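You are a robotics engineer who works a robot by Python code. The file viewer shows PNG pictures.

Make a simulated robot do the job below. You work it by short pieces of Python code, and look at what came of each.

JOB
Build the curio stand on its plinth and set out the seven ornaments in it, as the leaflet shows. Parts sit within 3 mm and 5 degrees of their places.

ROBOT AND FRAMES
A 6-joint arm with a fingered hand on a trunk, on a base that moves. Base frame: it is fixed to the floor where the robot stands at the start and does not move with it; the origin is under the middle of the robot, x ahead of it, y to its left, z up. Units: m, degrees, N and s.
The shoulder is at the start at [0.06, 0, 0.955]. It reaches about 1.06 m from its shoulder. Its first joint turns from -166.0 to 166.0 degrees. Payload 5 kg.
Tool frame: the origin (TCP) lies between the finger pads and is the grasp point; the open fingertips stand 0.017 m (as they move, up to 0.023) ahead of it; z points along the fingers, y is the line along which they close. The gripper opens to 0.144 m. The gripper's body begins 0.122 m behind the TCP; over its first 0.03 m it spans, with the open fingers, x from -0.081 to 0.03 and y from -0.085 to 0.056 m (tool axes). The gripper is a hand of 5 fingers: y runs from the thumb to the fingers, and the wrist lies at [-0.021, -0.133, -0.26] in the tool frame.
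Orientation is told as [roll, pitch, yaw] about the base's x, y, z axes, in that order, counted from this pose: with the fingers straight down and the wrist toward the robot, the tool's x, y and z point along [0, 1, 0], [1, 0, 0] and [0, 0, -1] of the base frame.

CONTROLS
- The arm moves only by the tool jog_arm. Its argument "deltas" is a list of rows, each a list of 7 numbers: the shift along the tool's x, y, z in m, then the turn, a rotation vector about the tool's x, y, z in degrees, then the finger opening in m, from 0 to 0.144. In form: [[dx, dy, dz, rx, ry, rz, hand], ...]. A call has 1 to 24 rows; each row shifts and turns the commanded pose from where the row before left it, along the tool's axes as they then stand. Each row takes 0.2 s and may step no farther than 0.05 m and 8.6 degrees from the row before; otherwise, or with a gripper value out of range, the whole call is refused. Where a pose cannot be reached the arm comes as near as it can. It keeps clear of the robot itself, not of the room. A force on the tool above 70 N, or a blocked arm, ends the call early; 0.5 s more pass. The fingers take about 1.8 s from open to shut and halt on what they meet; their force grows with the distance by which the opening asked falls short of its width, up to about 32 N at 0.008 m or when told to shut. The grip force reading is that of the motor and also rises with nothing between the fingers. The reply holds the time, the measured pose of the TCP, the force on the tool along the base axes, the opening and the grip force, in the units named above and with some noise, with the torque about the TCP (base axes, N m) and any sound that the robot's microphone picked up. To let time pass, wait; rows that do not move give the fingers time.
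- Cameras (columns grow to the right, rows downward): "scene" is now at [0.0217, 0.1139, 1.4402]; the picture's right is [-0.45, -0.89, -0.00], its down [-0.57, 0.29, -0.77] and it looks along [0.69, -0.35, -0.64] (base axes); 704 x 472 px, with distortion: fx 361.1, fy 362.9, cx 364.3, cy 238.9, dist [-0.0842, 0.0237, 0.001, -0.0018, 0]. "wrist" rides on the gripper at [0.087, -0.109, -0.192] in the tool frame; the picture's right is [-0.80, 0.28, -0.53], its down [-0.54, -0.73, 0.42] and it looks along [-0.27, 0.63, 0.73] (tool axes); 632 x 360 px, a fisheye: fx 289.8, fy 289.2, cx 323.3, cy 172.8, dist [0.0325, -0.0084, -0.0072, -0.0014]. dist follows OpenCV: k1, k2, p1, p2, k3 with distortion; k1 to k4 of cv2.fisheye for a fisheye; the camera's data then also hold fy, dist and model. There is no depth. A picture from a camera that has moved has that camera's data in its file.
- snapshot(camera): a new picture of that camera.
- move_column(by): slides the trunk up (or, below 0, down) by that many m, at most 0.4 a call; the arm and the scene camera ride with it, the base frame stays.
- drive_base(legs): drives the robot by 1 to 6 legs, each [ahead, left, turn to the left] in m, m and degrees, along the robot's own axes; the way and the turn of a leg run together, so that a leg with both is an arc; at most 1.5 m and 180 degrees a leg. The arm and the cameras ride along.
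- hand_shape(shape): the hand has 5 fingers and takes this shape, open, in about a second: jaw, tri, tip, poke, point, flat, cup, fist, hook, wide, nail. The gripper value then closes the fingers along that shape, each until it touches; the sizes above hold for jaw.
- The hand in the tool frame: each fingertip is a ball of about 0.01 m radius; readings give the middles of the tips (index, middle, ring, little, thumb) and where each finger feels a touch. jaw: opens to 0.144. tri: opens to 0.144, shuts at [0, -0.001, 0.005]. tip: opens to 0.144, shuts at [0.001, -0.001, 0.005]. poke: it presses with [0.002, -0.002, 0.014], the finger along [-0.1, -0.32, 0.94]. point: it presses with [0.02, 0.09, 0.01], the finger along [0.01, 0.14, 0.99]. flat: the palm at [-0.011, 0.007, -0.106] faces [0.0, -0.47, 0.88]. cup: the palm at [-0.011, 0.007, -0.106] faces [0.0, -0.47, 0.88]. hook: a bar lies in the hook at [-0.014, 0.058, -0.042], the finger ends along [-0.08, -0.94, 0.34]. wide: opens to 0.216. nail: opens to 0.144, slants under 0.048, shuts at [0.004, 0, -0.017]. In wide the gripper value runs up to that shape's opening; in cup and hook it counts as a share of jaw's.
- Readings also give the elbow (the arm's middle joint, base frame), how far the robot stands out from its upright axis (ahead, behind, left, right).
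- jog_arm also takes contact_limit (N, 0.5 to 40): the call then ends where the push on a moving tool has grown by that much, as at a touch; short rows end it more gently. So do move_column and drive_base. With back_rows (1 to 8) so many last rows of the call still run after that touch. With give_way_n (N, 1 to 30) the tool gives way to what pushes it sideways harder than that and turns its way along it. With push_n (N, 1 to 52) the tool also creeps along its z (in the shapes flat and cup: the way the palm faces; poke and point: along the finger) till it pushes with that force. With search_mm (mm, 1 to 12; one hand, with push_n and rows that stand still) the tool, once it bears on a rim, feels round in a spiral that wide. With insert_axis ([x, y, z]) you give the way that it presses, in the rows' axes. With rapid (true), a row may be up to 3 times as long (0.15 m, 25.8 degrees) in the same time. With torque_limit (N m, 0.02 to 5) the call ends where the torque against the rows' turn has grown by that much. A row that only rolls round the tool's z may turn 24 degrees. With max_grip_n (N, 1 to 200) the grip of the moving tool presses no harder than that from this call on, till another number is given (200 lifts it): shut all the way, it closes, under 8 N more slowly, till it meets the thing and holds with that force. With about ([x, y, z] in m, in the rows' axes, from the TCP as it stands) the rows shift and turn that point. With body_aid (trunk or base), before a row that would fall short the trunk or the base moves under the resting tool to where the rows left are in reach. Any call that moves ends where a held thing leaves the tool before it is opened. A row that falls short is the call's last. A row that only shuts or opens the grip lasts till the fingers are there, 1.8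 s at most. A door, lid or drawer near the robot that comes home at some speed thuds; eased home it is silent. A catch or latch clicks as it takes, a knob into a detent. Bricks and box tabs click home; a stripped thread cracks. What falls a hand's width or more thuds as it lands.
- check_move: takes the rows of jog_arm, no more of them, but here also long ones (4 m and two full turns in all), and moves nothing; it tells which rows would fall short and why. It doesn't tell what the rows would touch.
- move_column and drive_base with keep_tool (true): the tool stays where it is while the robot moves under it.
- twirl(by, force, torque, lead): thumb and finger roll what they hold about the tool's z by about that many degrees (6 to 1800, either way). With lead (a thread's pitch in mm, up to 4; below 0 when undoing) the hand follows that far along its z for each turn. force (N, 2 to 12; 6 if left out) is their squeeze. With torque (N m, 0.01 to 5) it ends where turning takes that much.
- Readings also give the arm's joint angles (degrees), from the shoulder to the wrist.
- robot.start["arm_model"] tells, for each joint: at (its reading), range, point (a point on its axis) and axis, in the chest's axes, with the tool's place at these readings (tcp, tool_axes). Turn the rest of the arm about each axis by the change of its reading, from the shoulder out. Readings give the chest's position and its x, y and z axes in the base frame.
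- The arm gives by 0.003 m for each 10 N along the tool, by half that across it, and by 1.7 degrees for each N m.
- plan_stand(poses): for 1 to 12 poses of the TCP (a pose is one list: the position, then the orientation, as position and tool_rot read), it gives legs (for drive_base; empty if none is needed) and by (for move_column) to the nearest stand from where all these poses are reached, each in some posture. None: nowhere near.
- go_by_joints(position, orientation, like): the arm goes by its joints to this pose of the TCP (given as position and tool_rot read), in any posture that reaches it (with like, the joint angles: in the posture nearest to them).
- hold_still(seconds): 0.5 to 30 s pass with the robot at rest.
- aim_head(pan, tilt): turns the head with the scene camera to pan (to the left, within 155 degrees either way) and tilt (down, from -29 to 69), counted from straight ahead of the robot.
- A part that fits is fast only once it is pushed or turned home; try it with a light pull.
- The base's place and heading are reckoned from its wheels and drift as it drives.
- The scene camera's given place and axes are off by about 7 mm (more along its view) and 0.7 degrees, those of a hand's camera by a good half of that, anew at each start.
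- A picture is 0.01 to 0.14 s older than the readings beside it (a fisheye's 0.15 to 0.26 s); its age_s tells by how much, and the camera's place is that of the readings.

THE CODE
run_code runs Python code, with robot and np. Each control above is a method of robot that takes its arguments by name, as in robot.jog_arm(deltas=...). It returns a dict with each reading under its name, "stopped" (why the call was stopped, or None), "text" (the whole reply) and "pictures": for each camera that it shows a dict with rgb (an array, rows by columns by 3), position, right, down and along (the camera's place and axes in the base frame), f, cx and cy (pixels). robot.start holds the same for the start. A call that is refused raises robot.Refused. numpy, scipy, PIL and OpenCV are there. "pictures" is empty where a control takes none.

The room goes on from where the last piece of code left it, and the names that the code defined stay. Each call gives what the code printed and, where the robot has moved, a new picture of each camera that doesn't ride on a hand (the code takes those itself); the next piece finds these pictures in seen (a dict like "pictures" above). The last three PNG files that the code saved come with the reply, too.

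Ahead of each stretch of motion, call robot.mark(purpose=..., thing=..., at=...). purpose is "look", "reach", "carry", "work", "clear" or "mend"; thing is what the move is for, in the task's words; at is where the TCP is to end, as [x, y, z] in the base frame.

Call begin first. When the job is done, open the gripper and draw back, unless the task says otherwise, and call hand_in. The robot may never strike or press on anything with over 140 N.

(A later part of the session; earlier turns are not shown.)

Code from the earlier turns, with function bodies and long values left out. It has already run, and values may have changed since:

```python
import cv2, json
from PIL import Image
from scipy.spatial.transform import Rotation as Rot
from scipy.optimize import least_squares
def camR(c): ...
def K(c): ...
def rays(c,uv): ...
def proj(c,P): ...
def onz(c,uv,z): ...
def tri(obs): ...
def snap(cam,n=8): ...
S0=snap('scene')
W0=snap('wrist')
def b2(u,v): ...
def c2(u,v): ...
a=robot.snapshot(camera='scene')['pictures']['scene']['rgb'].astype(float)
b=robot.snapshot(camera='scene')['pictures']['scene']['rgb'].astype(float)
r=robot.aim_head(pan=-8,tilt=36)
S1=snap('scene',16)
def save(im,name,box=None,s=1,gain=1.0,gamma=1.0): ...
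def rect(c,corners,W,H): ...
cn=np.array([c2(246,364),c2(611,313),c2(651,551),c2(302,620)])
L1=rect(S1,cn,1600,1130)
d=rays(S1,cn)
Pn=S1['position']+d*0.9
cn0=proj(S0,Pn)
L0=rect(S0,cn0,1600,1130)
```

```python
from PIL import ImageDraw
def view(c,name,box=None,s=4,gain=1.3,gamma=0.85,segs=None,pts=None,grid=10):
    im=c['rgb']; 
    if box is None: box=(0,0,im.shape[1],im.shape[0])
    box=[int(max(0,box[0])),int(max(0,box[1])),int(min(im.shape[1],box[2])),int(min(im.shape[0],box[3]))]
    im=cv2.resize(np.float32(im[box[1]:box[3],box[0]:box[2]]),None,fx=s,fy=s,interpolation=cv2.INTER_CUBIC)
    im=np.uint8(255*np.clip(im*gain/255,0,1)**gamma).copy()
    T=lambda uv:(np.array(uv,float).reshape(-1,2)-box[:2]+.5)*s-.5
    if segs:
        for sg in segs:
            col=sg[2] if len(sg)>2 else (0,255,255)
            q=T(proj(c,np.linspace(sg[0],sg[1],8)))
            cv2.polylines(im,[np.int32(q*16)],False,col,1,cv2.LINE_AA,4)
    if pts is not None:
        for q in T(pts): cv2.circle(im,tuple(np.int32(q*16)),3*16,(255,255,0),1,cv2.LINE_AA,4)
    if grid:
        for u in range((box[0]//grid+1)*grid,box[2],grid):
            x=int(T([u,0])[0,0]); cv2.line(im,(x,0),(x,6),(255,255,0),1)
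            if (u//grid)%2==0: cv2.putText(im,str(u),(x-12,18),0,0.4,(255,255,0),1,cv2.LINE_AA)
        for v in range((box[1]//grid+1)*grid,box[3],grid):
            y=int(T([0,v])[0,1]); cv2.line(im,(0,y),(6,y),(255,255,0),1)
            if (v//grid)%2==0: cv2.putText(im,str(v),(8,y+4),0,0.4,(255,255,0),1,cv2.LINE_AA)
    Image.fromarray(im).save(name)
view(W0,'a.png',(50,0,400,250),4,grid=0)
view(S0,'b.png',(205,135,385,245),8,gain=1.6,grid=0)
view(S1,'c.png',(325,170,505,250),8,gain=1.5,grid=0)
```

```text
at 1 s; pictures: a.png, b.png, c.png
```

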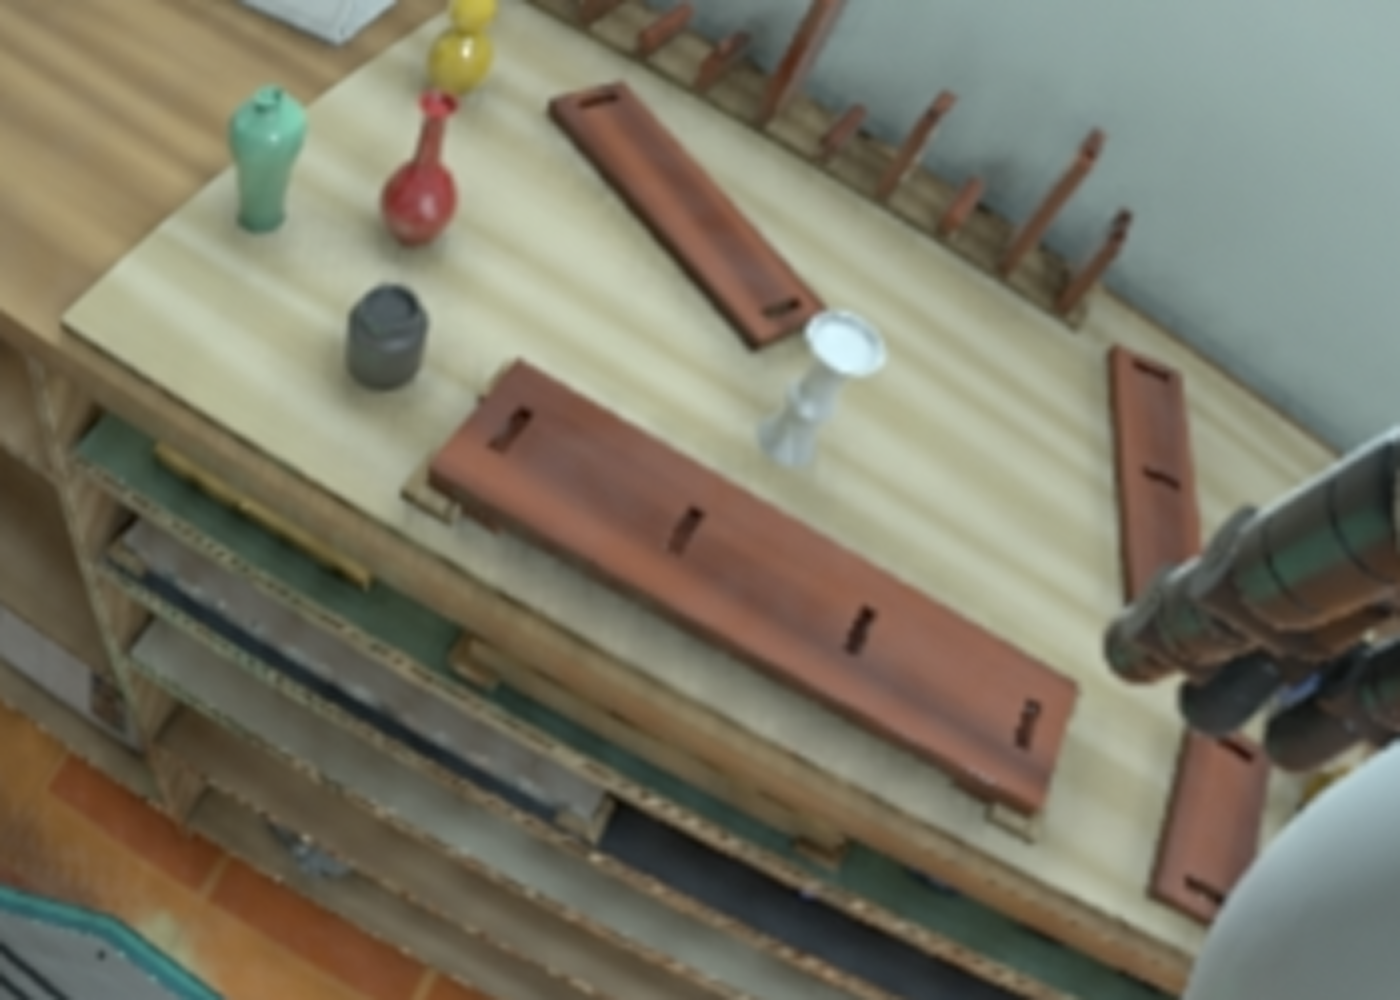

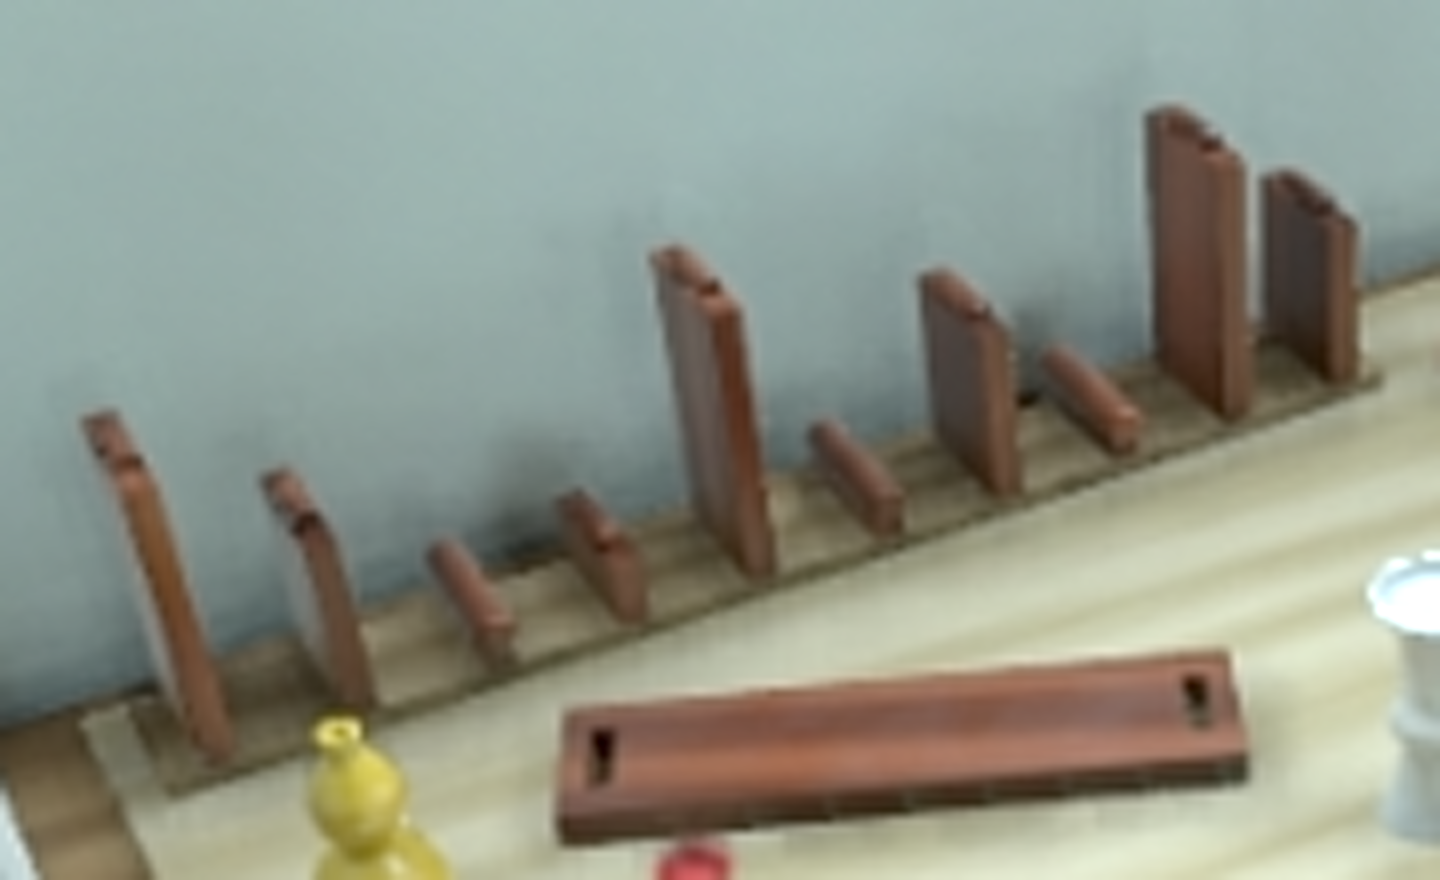

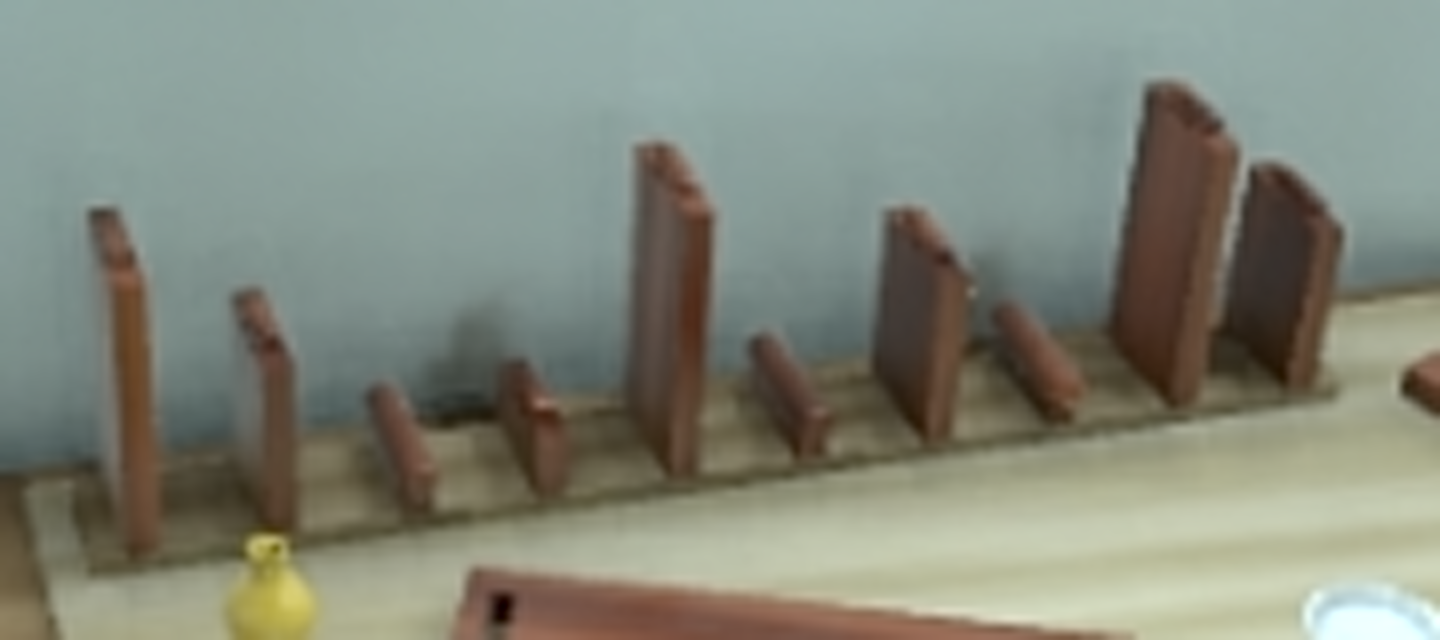

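```python
def zz(box,s): return lambda u,v:((u+.5)/s-.5+box[0],(v+.5)/s-.5+box[1])
fS1=zz((320,170),4); fW0=zz((50,0),4); fS0=b2; gS0=zz((205,135),8); gS1=zz((325,170),8)
# name: (level, S0, S1, W0)
PT={
'matFL':('m',fS0(299,874),fS1(164,769),fW0(62,320)),
'matFR':('m',None,fS1(1429,489),None),
'matBR':('m',fS0(938,95),fS1(955,115),None),
'matBL':('m',gS0(78,717),gS1(22,483),None),
'pBL':('p',fS0(597,537),fS1(519,506),fW0(519,358)),
'pBR':('p',fS0(1034,349),fS1(1026,408),fW0(1079,686)),
'pFR':('p',fS0(1124,413),fS1(1119,500),fW0(1040,806)),
'pFL':('p',fS0(672,627),fS1(583,615),fW0(431,462)),
's1':('p',fS0(665,564),fS1(585,551),fW0(511,429)),
's2':('p',fS0(809,499),fS1(746,519),fW0(687,530)),
's3':('p',fS0(938,441),fS1(901,488),fW0(861,629)),
's4':('p',fS0(1057,390),fS1(1043,459),fW0(1027,724)),
'A1':('s',gS0(602,757),fS1(271,308),fW0(599,100)),
'A2':('s',gS0(1198,702),fS1(568,341),fW0(781,308)),
'Ac1':('s',gS0(565,708),fS1(256,283),fW0(622,81)),
'Ac2':('s',gS0(1228,650),fS1(589,319),None),
'Ac3':('s',gS0(1250,752),fS1(588,373),fW0(759,339)),
'Ac4':('s',gS0(559,820),fS1(243,336),fW0(552,100)),
'B1':('s',fS0(776,181),fS1(762,180),fW0(1153,372)),
'B2':('s',fS0(877,223),fS1(866,242),fW0(1161,477)),
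'B3':('s',fS0(990,270),fS1(987,313),None),
'C1':('s',fS0(1125,292),fS1(1138,368),None),
'C2':('s',None,fS1(1255,469),fW0(1208,889)),
'Cc':('s',None,fS1(1228,494),fW0(1155,889)),
'rkFL':('r',gS0(170,792),gS1(90,569),None),
'rkFR':('r',gS0(1382,375),gS1(1337,390),fW0(1078,325)),
'gu':(None,fS0(738,316),fS1(708,314),fW0(845,344)),
'red':(None,fS0(367,456),fS1(312,377),fW0(438,104)),
'green':(None,fS0(263,567),fS1(194,463),fW0(269,95)),
'leafBR':(None,((1105+.5)/5-.5,(708+.5)/5-.5+130),c2(651,551),fW0(338,42)),
}
def corr(c,x):
    # x: rotvec (rad) and shift in camera axes
    R=camR(c); d=dict(c); R2=R@Rot.from_rotvec(x[:3]).as_matrix()
    d['position']=np.array(c['position'])+R@x[3:6]; d['right'],d['down'],d['along']=R2.T; return d
names=list(PT); lv={'m':0,'p':1,'s':2,'r':3}; z0=np.array([.85,.875,.862,.856])
P0=[]
for n in names:
    l,*o=PT[n]; P0.append(onz(S1,o[1],z0[lv[l]] if l else .93)[0])
def resBA(x):
    cs=[corr(S0,x[:6]),corr(S1,x[:6]),corr(W0,x[6:12])]; zl=x[12:16]; P=x[16:].reshape(-1,3); r=[]
    for i,n in enumerate(names):
        l,*o=PT[n]
        for c,uv in zip(cs,o):
            if uv is not None: r+=list((proj(c,P[i])[0]-uv)/0.3)
        if l: r.append((P[i,2]-zl[lv[l]])/1e-4)
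    Q=dict(zip(names,P))
    r+=[(np.linalg.norm(Q['s1']-Q['s2'])-np.linalg.norm(Q['s3']-Q['s4']))/5e-4]
    for a,b,c in (('matFL','matFR','matBR'),('matFR','matBR','matBL'),('matBR','matBL','matFL'),('pFL','pFR','pBR'),('pBR','pBL','pFL')):
        u=Q[a]-Q[b]; v=Q[c]-Q[b]; r.append(u@v/max(np.linalg.norm(u),np.linalg.norm(v))/7e-4)
    r+=list(x[:3]/np.radians(.45))+list(x[3:6]/.005)+list(x[6:9]/np.radians(.27))+list(x[9:12]/.003)
    return np.array(r)
sol=least_squares(resBA,np.r_[np.zeros(12),z0,np.ravel(P0)],loss='soft_l1',x_scale=0.001)
x=sol.x; XS=x[:6].copy(); XW=x[6:12].copy()
print(np.degrees(x[:3]),x[3:6],np.degrees(x[6:9]),x[9:12],x[12:16],np.std(sol.fun))
Q=dict(zip(names,x[16:].reshape(-1,3)))
for n in names: print(n,Q[n])
cov=np.linalg.inv(sol.jac.T@sol.jac); print(np.sqrt(np.diag(cov))[:16])
for a,b in (('s1','s2'),('s2','s3'),('s3','s4'),('pFL','pFR'),('pFL','pBL'),('A1','A2'),('Ac1','Ac2'),('Ac2','Ac3'),('Ac1','Ac4'),('B1','B3'),('C1','C2'),('rkFL','rkFR'),('matFL','matFR'),('matFL','matBL')):
    d=Q[b]-Q[a]; print(a,b,round(np.linalg.norm(d),4),round(np.degrees(np.arctan2(d[1],d[0])),2))
```

```text
[ 0.2661 -0.7308  0.5307] [-0.0011  0.0022 -0.0009] [-0.221   0.0077 -0.0405] [ 0.0004 -0.0006 -0.0001] [0.8394 0.8642 0.8548 0.8499] 0.638547664546936
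matFL [0.4601 0.1018 0.8394]
matFR [ 0.5295 -0.6926  0.8394]
matBR [ 0.9994 -0.6515  0.8394]
matBL [0.9296 0.1435 0.8394]
pBL [ 0.5845 -0.1161  0.8642]
pBR [ 0.6145 -0.4563  0.8642]
pFR [ 0.5324 -0.463   0.8642]
pFL [ 0.5032 -0.1234  0.8642]
s1 [ 0.546  -0.1409  0.8642]
s2 [ 0.555  -0.2406  0.8642]
s3 [ 0.5635 -0.34    0.8642]
s4 [ 0.5715 -0.4396  0.8642]
A1 [ 0.7998 -0.0124  0.8548]
A2 [ 0.7337 -0.2002  0.8548]
Ac1 [ 0.8307 -0.0086  0.8548]
Ac2 [ 0.7559 -0.2228  0.8548]
Ac3 [ 0.7013 -0.203   0.8548]
Ac4 [0.7742 0.0095 0.8548]
B1 [ 0.9048 -0.4226  0.8548]
B2 [ 0.8124 -0.4591  0.8548]
B3 [ 0.7189 -0.4982  0.8548]
C1 [ 0.649  -0.5666  0.8548]
C2 [ 0.5509 -0.5753  0.8548]
Cc [ 0.5337 -0.5433  0.8548]
rkFL [0.8563 0.1221 0.8499]
rkFR [ 0.9011 -0.36    0.8499]
gu [ 0.6617 -0.2513  0.9263]
red [ 0.6335 -0.0035  0.9329]
green [0.5818 0.0696 0.9262]
leafBR [0.7316 0.1594 0.8363]
[0.002  0.0037 0.0024 0.0021 0.0026 0.0019 0.004  0.0035 0.0028 0.0029 0.0025 0.0028 0.005  0.0046 0.005  0.0055]
s1 s2 0.1002 -84.84
s2 s3 0.0998 -85.11
s3 s4 0.0999 -85.41
pFL pFR 0.3409 -85.09
pFL pBL 0.0817 5.14
A1 A2 0.1991 -109.37
Ac1 Ac2 0.2269 -109.23
Ac2 Ac3 0.0581 160.04
Ac1 Ac4 0.0592 162.26
B1 B3 0.2007 -157.89
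C1 C2 0.0985 -174.91
rkFL rkFR 0.4842 -84.69
matFL matFR 0.7975 -85.01
matFL matBL 0.4713 5.07
at 1 s; pictures: none, as the robot has not moved
```

```python
AM=robot.start['arm_model']; q0=np.array(AM['at']); APT=np.array(AM['point']); AAX=np.array(AM['axis']); RNG=np.array(AM['range'])
R0=np.array([[0,1,0],[1,0,0],[0,0,-1.]]).T
def rpy2R(r): return Rot.from_euler('xyz',r,degrees=True).as_matrix()@R0
def R2rpy(R): return Rot.from_matrix(R@R0.T).as_euler('xyz',degrees=True)
def fk(q,chest=np.array([0.0008,0,0.955]),pts=False):
    R=np.eye(3); t=np.zeros(3); L=[]; AX=[]
    for i in range(7):
        L.append(R@APT[i]+t+chest); AX.append(R@AAX[i])
        if i==2: continue
        Ri=Rot.from_rotvec(AAX[i]/np.linalg.norm(AAX[i])*np.radians(q[i]-q0[i])).as_matrix()
        t=R@(APT[i]-Ri@APT[i])+t; R=R@Ri
    p=R@np.array(AM['tcp'])+t+chest; Rt=R@np.array(AM['tool_axes']).T
    return (p,Rt,np.array(L),np.array(AX)) if pts else (p,Rt)
JI=[0,1,3,4,5,6]
def ik(p,R,qi,chest=np.array([0.0008,0,0.955]),it=60):
    q=np.array(qi,float)
    for k in range(it):
        pp,RR,L,AX=fk(q,chest,True); e=np.r_[p-pp,0.3*Rot.from_matrix(R@RR.T).as_rotvec()]
        if np.linalg.norm(e)<2e-5: break
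        J=np.array([np.r_[np.cross(AX[i],pp-L[i]),0.3*AX[i]] for i in JI]).T
        dq=np.linalg.solve(J.T@J+1e-4*np.eye(6),J.T@e); m=np.abs(dq).max()
        if m>0.3: dq*=0.3/m
        q[JI]+=np.degrees(dq); q=np.clip(q,RNG[:,0],RNG[:,1])
    return q,np.linalg.norm(e)
TH=np.radians(5.0); U=np.array([np.cos(TH),np.sin(TH),0]); V=np.array([-np.sin(TH),np.cos(TH),0]); Z=np.array([0,0,1.])
def Rz(a): return Rot.from_euler('z',a,degrees=True).as_matrix()
def Rside(pitch,yaw=5.0,sgn=-1):
    # pinch along the stand's length; fingers lean forward by pitch
    return Rz(yaw)@Rot.from_euler('y',-pitch,degrees=True).as_matrix()@Rz(90*sgn)@R0
def path(poses,qi,chest=np.array([0.0008,0,0.955]),verbose=True):
    q=np.array(qi,float); p,R=fk(q,chest); out=[]
    for nm,p2,R2 in poses:
        rv=Rot.from_matrix(R2@R.T).as_rotvec(); n=int(max(np.linalg.norm(p2-p)/.04,np.degrees(np.linalg.norm(rv))/8,1))+1; em=0; dm=0
        for t in np.linspace(0,1,n+1)[1:]:
            qn,e=ik(p+(p2-p)*t,Rot.from_rotvec(rv*t).as_matrix()@R,q,chest); em=max(em,e); dm=max(dm,np.abs(qn-q).max()); q=qn
        p,R=p2,R2
        if verbose: print(nm,np.round(q),'err %.4f end %.4f step %.0f'%(em,e,dm),'elbow',np.round(fk(q,chest,True)[2][3],2))
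        out.append(q)
    return out
rk=lambda i: Q['rkFL']+U*0.036-V*(0.017+0.05*(i-1))
for sgn in (-1,1):
  for pt in (35,50):
    print('---',sgn,pt); R=Rside(pt,5,sgn)
    _=path([('T9',rk(9)+Z*.1,R),('s4',Q['s4']+Z*.1,R),('s1',Q['s1']+Z*.06,R),('T1',rk(1)+Z*.1,R),('s1top',Q['s1']+Z*.22,R),('cap8',rk(8)+Z*.012,R),('M10',rk(10)+Z*.06,R)],q0)
```

```text
--- -1 35
T9 [ 14.  51.   0.  44. -50.  55.  84.] err 0.0000 end 0.0000 step 17 elbow [ 0.35 -0.07  1.15]
s4 [ 44.   6.   0. 109. -15.  19.  57.] err 0.0000 end 0.0000 step 13 elbow [ 0.11 -0.05  1.3 ]
s1 [  4. -16.   0. 138. -73.  42. 127.] err 0.0000 end 0.0000 step 13 elbow [-0.    0.01  1.31]
T1 [-19.  46.   0.  53. -71.  79. 108.] err 0.0000 end 0.0000 step 14 elbow [0.33 0.09 1.17]
s1top [  4. -23.   0. 120. -58.  60.  94.] err 0.0000 end 0.0000 step 11 elbow [-0.04  0.01  1.3 ]
cap8 [ 10.  50.   0.  59. -59.  46. 104.] err 0.0000 end 0.0000 step 10 elbow [ 0.35 -0.05  1.15]
M10 [ 18.  57.   0.  40. -47.  51.  82.] err 0.0000 end 0.0000 step 8 elbow [ 0.36 -0.1   1.12]
--- -1 50
T9 [ 15.  42.   0.  66. -63.  29. 121.] err 0.0000 end 0.0000 step 31 elbow [ 0.32 -0.07  1.19]
s4 [ 49.   5.   0. 118. -76.  -9. 139.] err 0.0105 end 0.0000 step 45 elbow [ 0.11 -0.05  1.3 ]
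s1 [  6. -20.   0. 147.  93. -33.   7.] err 0.0178 end 0.0178 step 41 elbow [-0.02  0.01  1.3 ]
T1 [-20.  38.   0.  72. 131. -63.  -6.] err 0.0000 end 0.0000 step 10 elbow [0.3  0.09 1.21]
s1top [  6. -31.   0. 132. 138. -42. -40.] err 0.0000 end 0.0000 step 9 elbow [-0.09  0.02  1.28]
cap8 [ 11.  44.   0.  75. 108. -28. -16.] err 0.0000 end 0.0000 step 8 elbow [ 0.33 -0.05  1.18]
M10 [ 19.  48.   0.  62. 131. -25. -47.] err 0.0000 end 0.0000 step 12 elbow [ 0.33 -0.09  1.16]
--- 1 35
T9 [  30.   64.    0.   21.   15.  105. -166.] err 0.1084 end 0.1084 step 23 elbow [ 0.35 -0.17  1.07]
s4 [  56.   48.    0.   43.   -5.  136. -172.] err 0.1862 end 0.1862 step 18 elbow [ 0.22 -0.24  1.16]
s1 [  38.    7.    0.  110.   24.   91. -172.] err 0.1722 end 0.0990 step 15 elbow [ 0.12 -0.05  1.3 ]
T1 [   3.   52.    0.   39.   23.   80. -142.] err 0.0754 end 0.0000 step 15 elbow [ 0.36 -0.01  1.14]
s1top [  38.    2.    0.   93.   13.  111. -172.] err 0.0574 end 0.0574 step 12 elbow [ 0.1  -0.03  1.31]
cap8 [  27.   70.    0.   21.   18.  100. -166.] err 0.0702 end 0.0702 step 22 elbow [ 0.37 -0.16  1.04]
M10 [  33.   67.    0.   21.   16.  104. -170.] err 0.1258 end 0.1258 step 2 elbow [ 0.35 -0.18  1.05]
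--- 1 50
T9 [  32.   75.    0.    6.   25.  103. -169.] err 0.0749 end 0.0749 step 35 elbow [ 0.36 -0.19  1.01]
s4 [   6.  118.    0.    2. -134.  140. -172.] err 0.8678 end 0.8605 step 162 elbow [ 0.35 -0.03  0.75]
s1 [ -27.  118.    0.    2. -137.  141. -172.] err 0.8839 end 0.8839 step 5 elbow [0.32 0.14 0.75]
T1 [ -30.  118.    0.    2. -142.  164. -172.] err 0.8763 end 0.8586 step 3 elbow [0.32 0.15 0.75]
s1top [ -32.  118.    0.    2. -136.  135. -172.] err 0.9709 end 0.9709 step 4 elbow [0.31 0.15 0.75]
cap8 [  -5.  118.    0.    2. -137.  164. -172.] err 0.9471 end 0.8582 step 4 elbow [0.35 0.02 0.75]
M10 [   1.  118.    0.    2. -137.  164. -172.] err 0.8938 end 0.8938 step 2 elbow [ 0.35 -0.01  0.75]
at 1 s; pictures: none, as the robot has not moved
```

```python
import time
def boxsegs(c,R,h,col=(0,255,255)):
    out=[]
    for ax in range(3):
        a,b=[i for i in range(3) if i!=ax]
        for sa in (-1,1):
            for sb in (-1,1):
                p=np.zeros(3); p[a]=sa*h[a]; p[b]=sb*h[b]; q=p.copy(); p[ax]=-h[ax]; q[ax]=h[ax]
                out.append((c+R@p,c+R@q,col))
    return out
RS=Rz(5.0)
# front-bottom and front-top middles of each upright in S0 (8x) and S1 (8x)
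fb0=[(219,762),None,(500,655),(632,622),(762,575),(889,533),(1008,494),(1126,452),(1236,417),(1345,380)]
fb1=[(143,553),(281,531),(419,511),(551,494),(683,476),(809,458),(937,441),(1060,421),(1184,404),(1299,387)]
ft1=[(127,275),(275,358),(422,478),(554,428),(697,213),(818,420),(954,280),(1071,388),(1224,150),(1331,230)]
cS1=corr(S1,XS); cS0=corr(S0,XS); cW0=corr(W0,XW)
for i in range(10):
    b=onz(cS1,gS1(*fb1[i]),0.850)[0]; d=rays(cS1,gS1(*ft1[i]))[0]; t=((b-cS1['position'])@U)/(d@U); tp=cS1['position']+t*d
    print(i+1,b,'uv',np.round([b@U,b@V],4),'h',round(tp[2]-.85,4), onz(cS0,gS0(*fb0[i]),0.85)[0] if fb0[i] else '')
print({n:np.round([Q[n]@U,Q[n]@V],4) for n in ('matFL','matBL','matBR','rkFL','rkFR','s1','s2','s3','s4')})
# wall: corner line with the side wall, table's back edge
print(onz(cS1,[c2(640,461),c2(1250,405),c2(205,835),c2(1000,690)],0.836)@np.c_[U,V])
```

```text
1 [0.8633 0.1035 0.85  ] uv [0.8691 0.0279] h 0.1128 [0.8643 0.1036 0.85  ]
2 [0.8691 0.0536 0.85  ] uv [ 0.8704 -0.0223] h 0.0723 
3 [0.8737 0.003  0.85  ] uv [ 0.8706 -0.0732] h 0.0141 [0.8794 0.0024 0.85  ]
4 [ 0.8769 -0.0461  0.85  ] uv [ 0.8696 -0.1223] h 0.0284 [ 0.8767 -0.0449  0.85  ]
5 [ 0.8808 -0.0961  0.85  ] uv [ 0.8691 -0.1725] h 0.1092 [ 0.8828 -0.0956  0.85  ]
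6 [ 0.8851 -0.145   0.85  ] uv [ 0.8691 -0.2216] h 0.0163 [ 0.8867 -0.1462  0.85  ]
7 [ 0.8888 -0.1953  0.85  ] uv [ 0.8684 -0.272 ] h 0.0692 [ 0.8904 -0.1952  0.85  ]
8 [ 0.8948 -0.2455  0.85  ] uv [ 0.87   -0.3226] h 0.0143 [ 0.8964 -0.2465  0.85  ]
9 [ 0.8989 -0.2966  0.85  ] uv [ 0.8696 -0.3738] h 0.1084 [ 0.8995 -0.2949  0.85  ]
10 [ 0.9036 -0.3453  0.85  ] uv [ 0.8701 -0.4228] h 0.0687 [ 0.9044 -0.3454  0.85  ]
{'matFL': array([0.4672, 0.0614]), 'matBL': array([0.9385, 0.0619]), 'matBR': array([ 0.9388, -0.7361]), 'rkFL': array([0.8637, 0.047 ]), 'rkFR': array([ 0.8663, -0.4372]), 's1': array([ 0.5316, -0.1879]), 's2': array([ 0.5319, -0.2881]), 's3': array([ 0.5317, -0.3878]), 's4': array([ 0.531 , -0.4877])}
[[ 0.9475  0.0841]
 [ 0.8677 -0.961 ]
 [ 0.4542  0.538 ]
 [ 0.441  -0.2269]]
at 1 s; pictures: none, as the robot has not moved
```

```python
ST={'r':r}
def S2B(u,v,z): return U*u+V*v+Z*z
def B2S(p): p=np.array(p); return np.stack([p@U,p@V,p[...,2]],-1)
def cur(): r=ST['r']; return np.array(r['position']),rpy2R(r['tool_rot'])
def show(r,full=False):
    print('t',r['clock'],'stop',r['stopped'],'S',B2S(r['position']),'rot',r['tool_rot'],'F',r['contact_force'],'T',r['torque'],'open',r['opening'],'grip',r['gripper_force'],'q',r['joint angles'])
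    if full: print(r['text'])
    else:
        ex={k:v for k,v in r.items() if k not in robot.start}
        if ex: print('   ',ex)
def do(fn,**k):
    r=fn(**k); ST['r']=r; show(r); return r
def plan(wps,step=0.04,ang=7.5,blend=0.05,ease=True,start=None,nmin=1):
    """wps: list of (p,R or None,opening or None). Returns poses on a smooth path."""
    p,R=start if start else cur(); o=ST['o']; N=[(p,R,o)]
    for w in wps:
        N.append((np.array(w[0],float),N[-1][1] if w[1] is None else w[1],N[-1][2] if w[2] is None else w[2]))
    def lerp(a,b,t):
        rv=Rot.from_matrix(b[1]@a[1].T).as_rotvec(); return (a[0]+(b[0]-a[0])*t,Rot.from_rotvec(rv*t).as_matrix()@a[1],a[2]+(b[2]-a[2])*t)
    D=[N[0]]
    for i in range(1,len(N)):
        a=D[-1]; b=N[i]
        if i<len(N)-1:
            c=N[i+1]; l1=np.linalg.norm(b[0]-N[i-1][0]); l2=np.linalg.norm(c[0]-b[0]); d=min(blend,.45*l1,.45*l2)
            b1=lerp(b,N[i-1],d/max(l1,1e-6)); b2_=lerp(b,c,d/max(l2,1e-6))
            D+=[lerp(a,b1,t) for t in np.linspace(0,1,41)[1:]]
            D+=[lerp(lerp(b1,b,t),lerp(b,b2_,t),t) for t in np.linspace(0,1,21)[1:]]
        else: D+=[lerp(a,b,t) for t in np.linspace(0,1,41)[1:]]
    ds=[max(np.linalg.norm(b[0]-a[0])/step,np.degrees(Rot.from_matrix(b[1]@a[1].T).magnitude())/ang,1e-9) for a,b in zip(D,D[1:])]
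    s=np.r_[0,np.cumsum(ds)]; n=max(nmin,int(np.ceil(s[-1]+(1.0 if ease and s[-1]>1 else 0))))
    w=np.ones(n)
    if ease and n>=3: w[0]=w[-1]=.5
    out=[]
    for t in np.cumsum(w)/w.sum()*s[-1]:
        i=min(np.searchsorted(s,t,'right')-1,len(D)-2); out.append(lerp(D[i],D[i+1],min(1,(t-s[i])/(s[i+1]-s[i]))))
    return out
def torows(P,start=None):
    p,R=start if start else cur(); rows=[]
    for p2,R2,o in P:
        rows.append([float(x) for x in np.r_[R.T@(p2-p),np.degrees(Rot.from_matrix(R.T@R2).as_rotvec()),o]]); p,R=p2,R2
    return rows
def move(wps,step=0.04,ang=7.5,blend=0.05,nmin=1,hold=0,**k):
    P=plan(wps,step,ang,blend,nmin=nmin); rows=torows(P)+[[0]*6+[float(P[-1][2])]]*hold
    for i in range(0,len(rows),24):
        r=do(robot.jog_arm,deltas=rows[i:i+24],**k)
        if r['stopped']: break
    ST['o']=P[-1][2]
    p,R=cur(); print('    err mm',np.round(B2S(p-P[-1][0])*1e3,1),'deg',np.round(B2S(np.degrees(Rot.from_matrix(R@P[-1][1].T).as_rotvec())),2))
    return r
def chk(wps,**k):
    rows=torows(plan(wps,**k)); print(len(rows),'rows',robot.check_move(deltas=rows[:24])['text'])
VW={'W0':W0,'S0':S0,'S1':S1}
def wsnap(name,n=8,cam='wrist'):
    c=snap(cam,n); c['tcp']=cur(); c['r']={k:v for k,v in ST['r'].items() if k!='pictures'}; VW[name]=c; return c
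ST['o']=0.144
R35=Rside(35)
mid=S2B(0.56,-0.40,1.07)
Rmid=Rot.from_rotvec(Rot.from_matrix(R35@cur()[1].T).as_rotvec()*0.62).as_matrix()@cur()[1]
chk([(mid,Rmid,0.08)])
robot.mark(purpose='reach',thing='tall upright',at=list(S2B(0.90,-0.373,0.935)))
r=do(robot.hand_shape,shape='tri'); print(r['fingertips'])
r=move([(mid,Rmid,0.08)]); print(r['fingertips'])
W1=wsnap('W1'); view(W1,'a.png',None,2,grid=0)
```

```text
9 rows every row is in reach
fingertips at the last pose, as now bent (base frame): [[0.65, -0.407, 1.079], [0.633, -0.423, 1.069], [0.615, -0.438, 1.066], [0.588, -0.453, 1.081], [0.545, -0.283, 1.059]]
t 2.1 stop None S [ 0.2895 -0.4105  1.136 ] rot [0.0, 0.0, 0.0] F [0.2, 0.0, -0.2] T [0.0, -0.01, 0.0] open 0.1423 grip 0.0 q [71.9, -2.8, 0.0, 86.0, 3.3, 102.2, -103.2]
[[0.0125, 0.081, 0.0052], [-0.0132, 0.0816, 0.0065], [-0.0367, -0.0094, -0.0751], [-0.052, -0.0114, -0.0806], [0.0004, -0.0832, 0.0037]]
t 5.0 stop None S [ 0.5617 -0.3989  1.0704] rot [22.1, -6.2, -52.8] F [0.2, 0.1, 0.0] T [0.03, -0.03, 0.0] open 0.0791 grip 0.0 q [40.5, 0.2, 0.0, 98.0, 4.5, 41.0, -0.6]
    {"joints allow a turn about the tool's z of": [100.0, -120.0]}
    err mm [1.7 1.1 0.4] deg [0.2  0.14 0.06]
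[[0.012, 0.0492, 0.006], [-0.012, 0.0497, 0.0058], [-0.035, -0.0097, -0.0782], [-0.0524, -0.0114, -0.0866], [0.0003, -0.0509, 0.0041]]
at 5 s; pictures: scene, a.png
```

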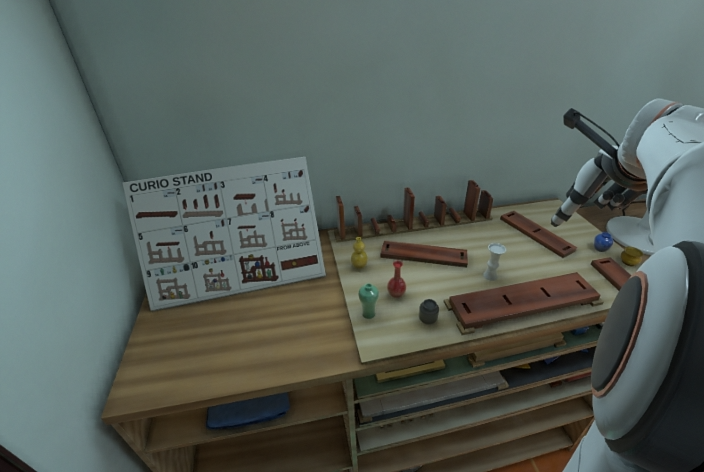

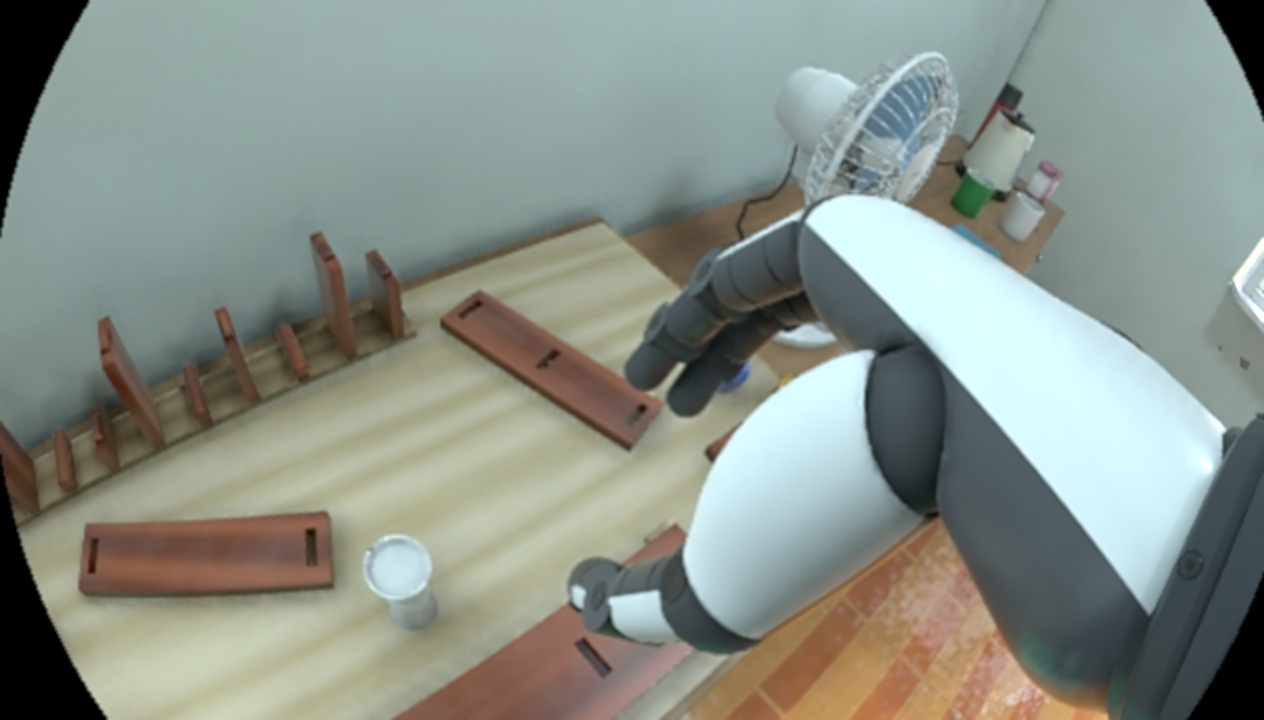

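```python
print(r['text'])
r=move([(S2B(0.865,-0.373,1.005),R35,0.036)]); print(r['text'])
W2=wsnap('W2'); S2=wsnap('S2',cam='scene'); view(W2,'a.png',None,2,grid=0)
```

```text
clock: 5.0
position: [0.5943, -0.3484, 1.0704]
tool_rot: [22.1, -6.2, -52.8]
contact_force: [0.2, 0.1, 0.0]
torque: [0.03, -0.03, 0.0]
opening: 0.0791
gripper_force: 0.0
shape: tri
fingertips: [[0.012, 0.0492, 0.006], [-0.012, 0.0497, 0.0058], [-0.035, -0.0097, -0.0782], [-0.0524, -0.0114, -0.0866], [0.0003, -0.0509, 0.0041]]
joint angles: [40.5, 0.2, 0.0, 98.0, 4.5, 41.0, -0.6]
elbow: [0.0877, -0.0265, 1.3081]
joints allow a turn about the tool's z of: [100.0, -120.0]
trunk travel left (down, up): [-0.364, 0.226]
robot x, y, heading: [0.0013, -0.0006, 0.0]
stands out: [0.652, 0.319, 0.319, 0.446]
chest position: [0.0012, -0.0, 0.955]
chest axes: [[1.0, 0.0001, -0.0006], [-0.0001, 1.0, 0.0004], [0.0006, -0.0004, 1.0]]
head pan, tilt: [-7.9, 36.0]
t 7.2 stop None S [ 0.8638 -0.374   1.0055] rot [35.0, -0.2, -85.0] F [-0.8, -0.8, -0.3] T [0.05, -0.05, 0.0] open 0.039 grip 6.4 q [15.2, 41.9, 0.0, 51.3, -48.4, 55.6, 81.2]
    {"joints allow a turn about the tool's z of": [20.0, -40.0]}
    err mm [-1.2 -1.   0.5] deg [-0.2 -0.  -0. ]
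clock: 7.2
position: [0.8931, -0.2973, 1.0055]
tool_rot: [35.0, -0.2, -85.0]
contact_force: [-0.8, -0.8, -0.3]
torque: [0.05, -0.05, 0.0]
opening: 0.039
gripper_force: 6.4
shape: tri
fingertips: [[0.0118, 0.0267, 0.0058], [-0.0117, 0.0278, 0.0038], [-0.0355, -0.0102, -0.0797], [-0.0515, -0.0123, -0.0877], [-0.0003, -0.0265, 0.0036]]
joint angles: [15.2, 41.9, 0.0, 51.3, -48.4, 55.6, 81.2]
elbow: [0.3142, -0.0687, 1.1942]
joints allow a turn about the tool's z of: [20.0, -40.0]
trunk travel left (down, up): [-0.364, 0.226]
robot x, y, heading: [0.0013, -0.0006, 0.0]
stands out: [0.924, 0.319, 0.319, 0.383]
chest position: [0.0015, 0.0002, 0.9536]
chest axes: [[1.0, 0.0, -0.0016], [0.0, 1.0, 0.0003], [0.0016, -0.0003, 1.0]]
head pan, tilt: [-7.9, 36.0]
at 7 s; pictures: scene, a.png
```

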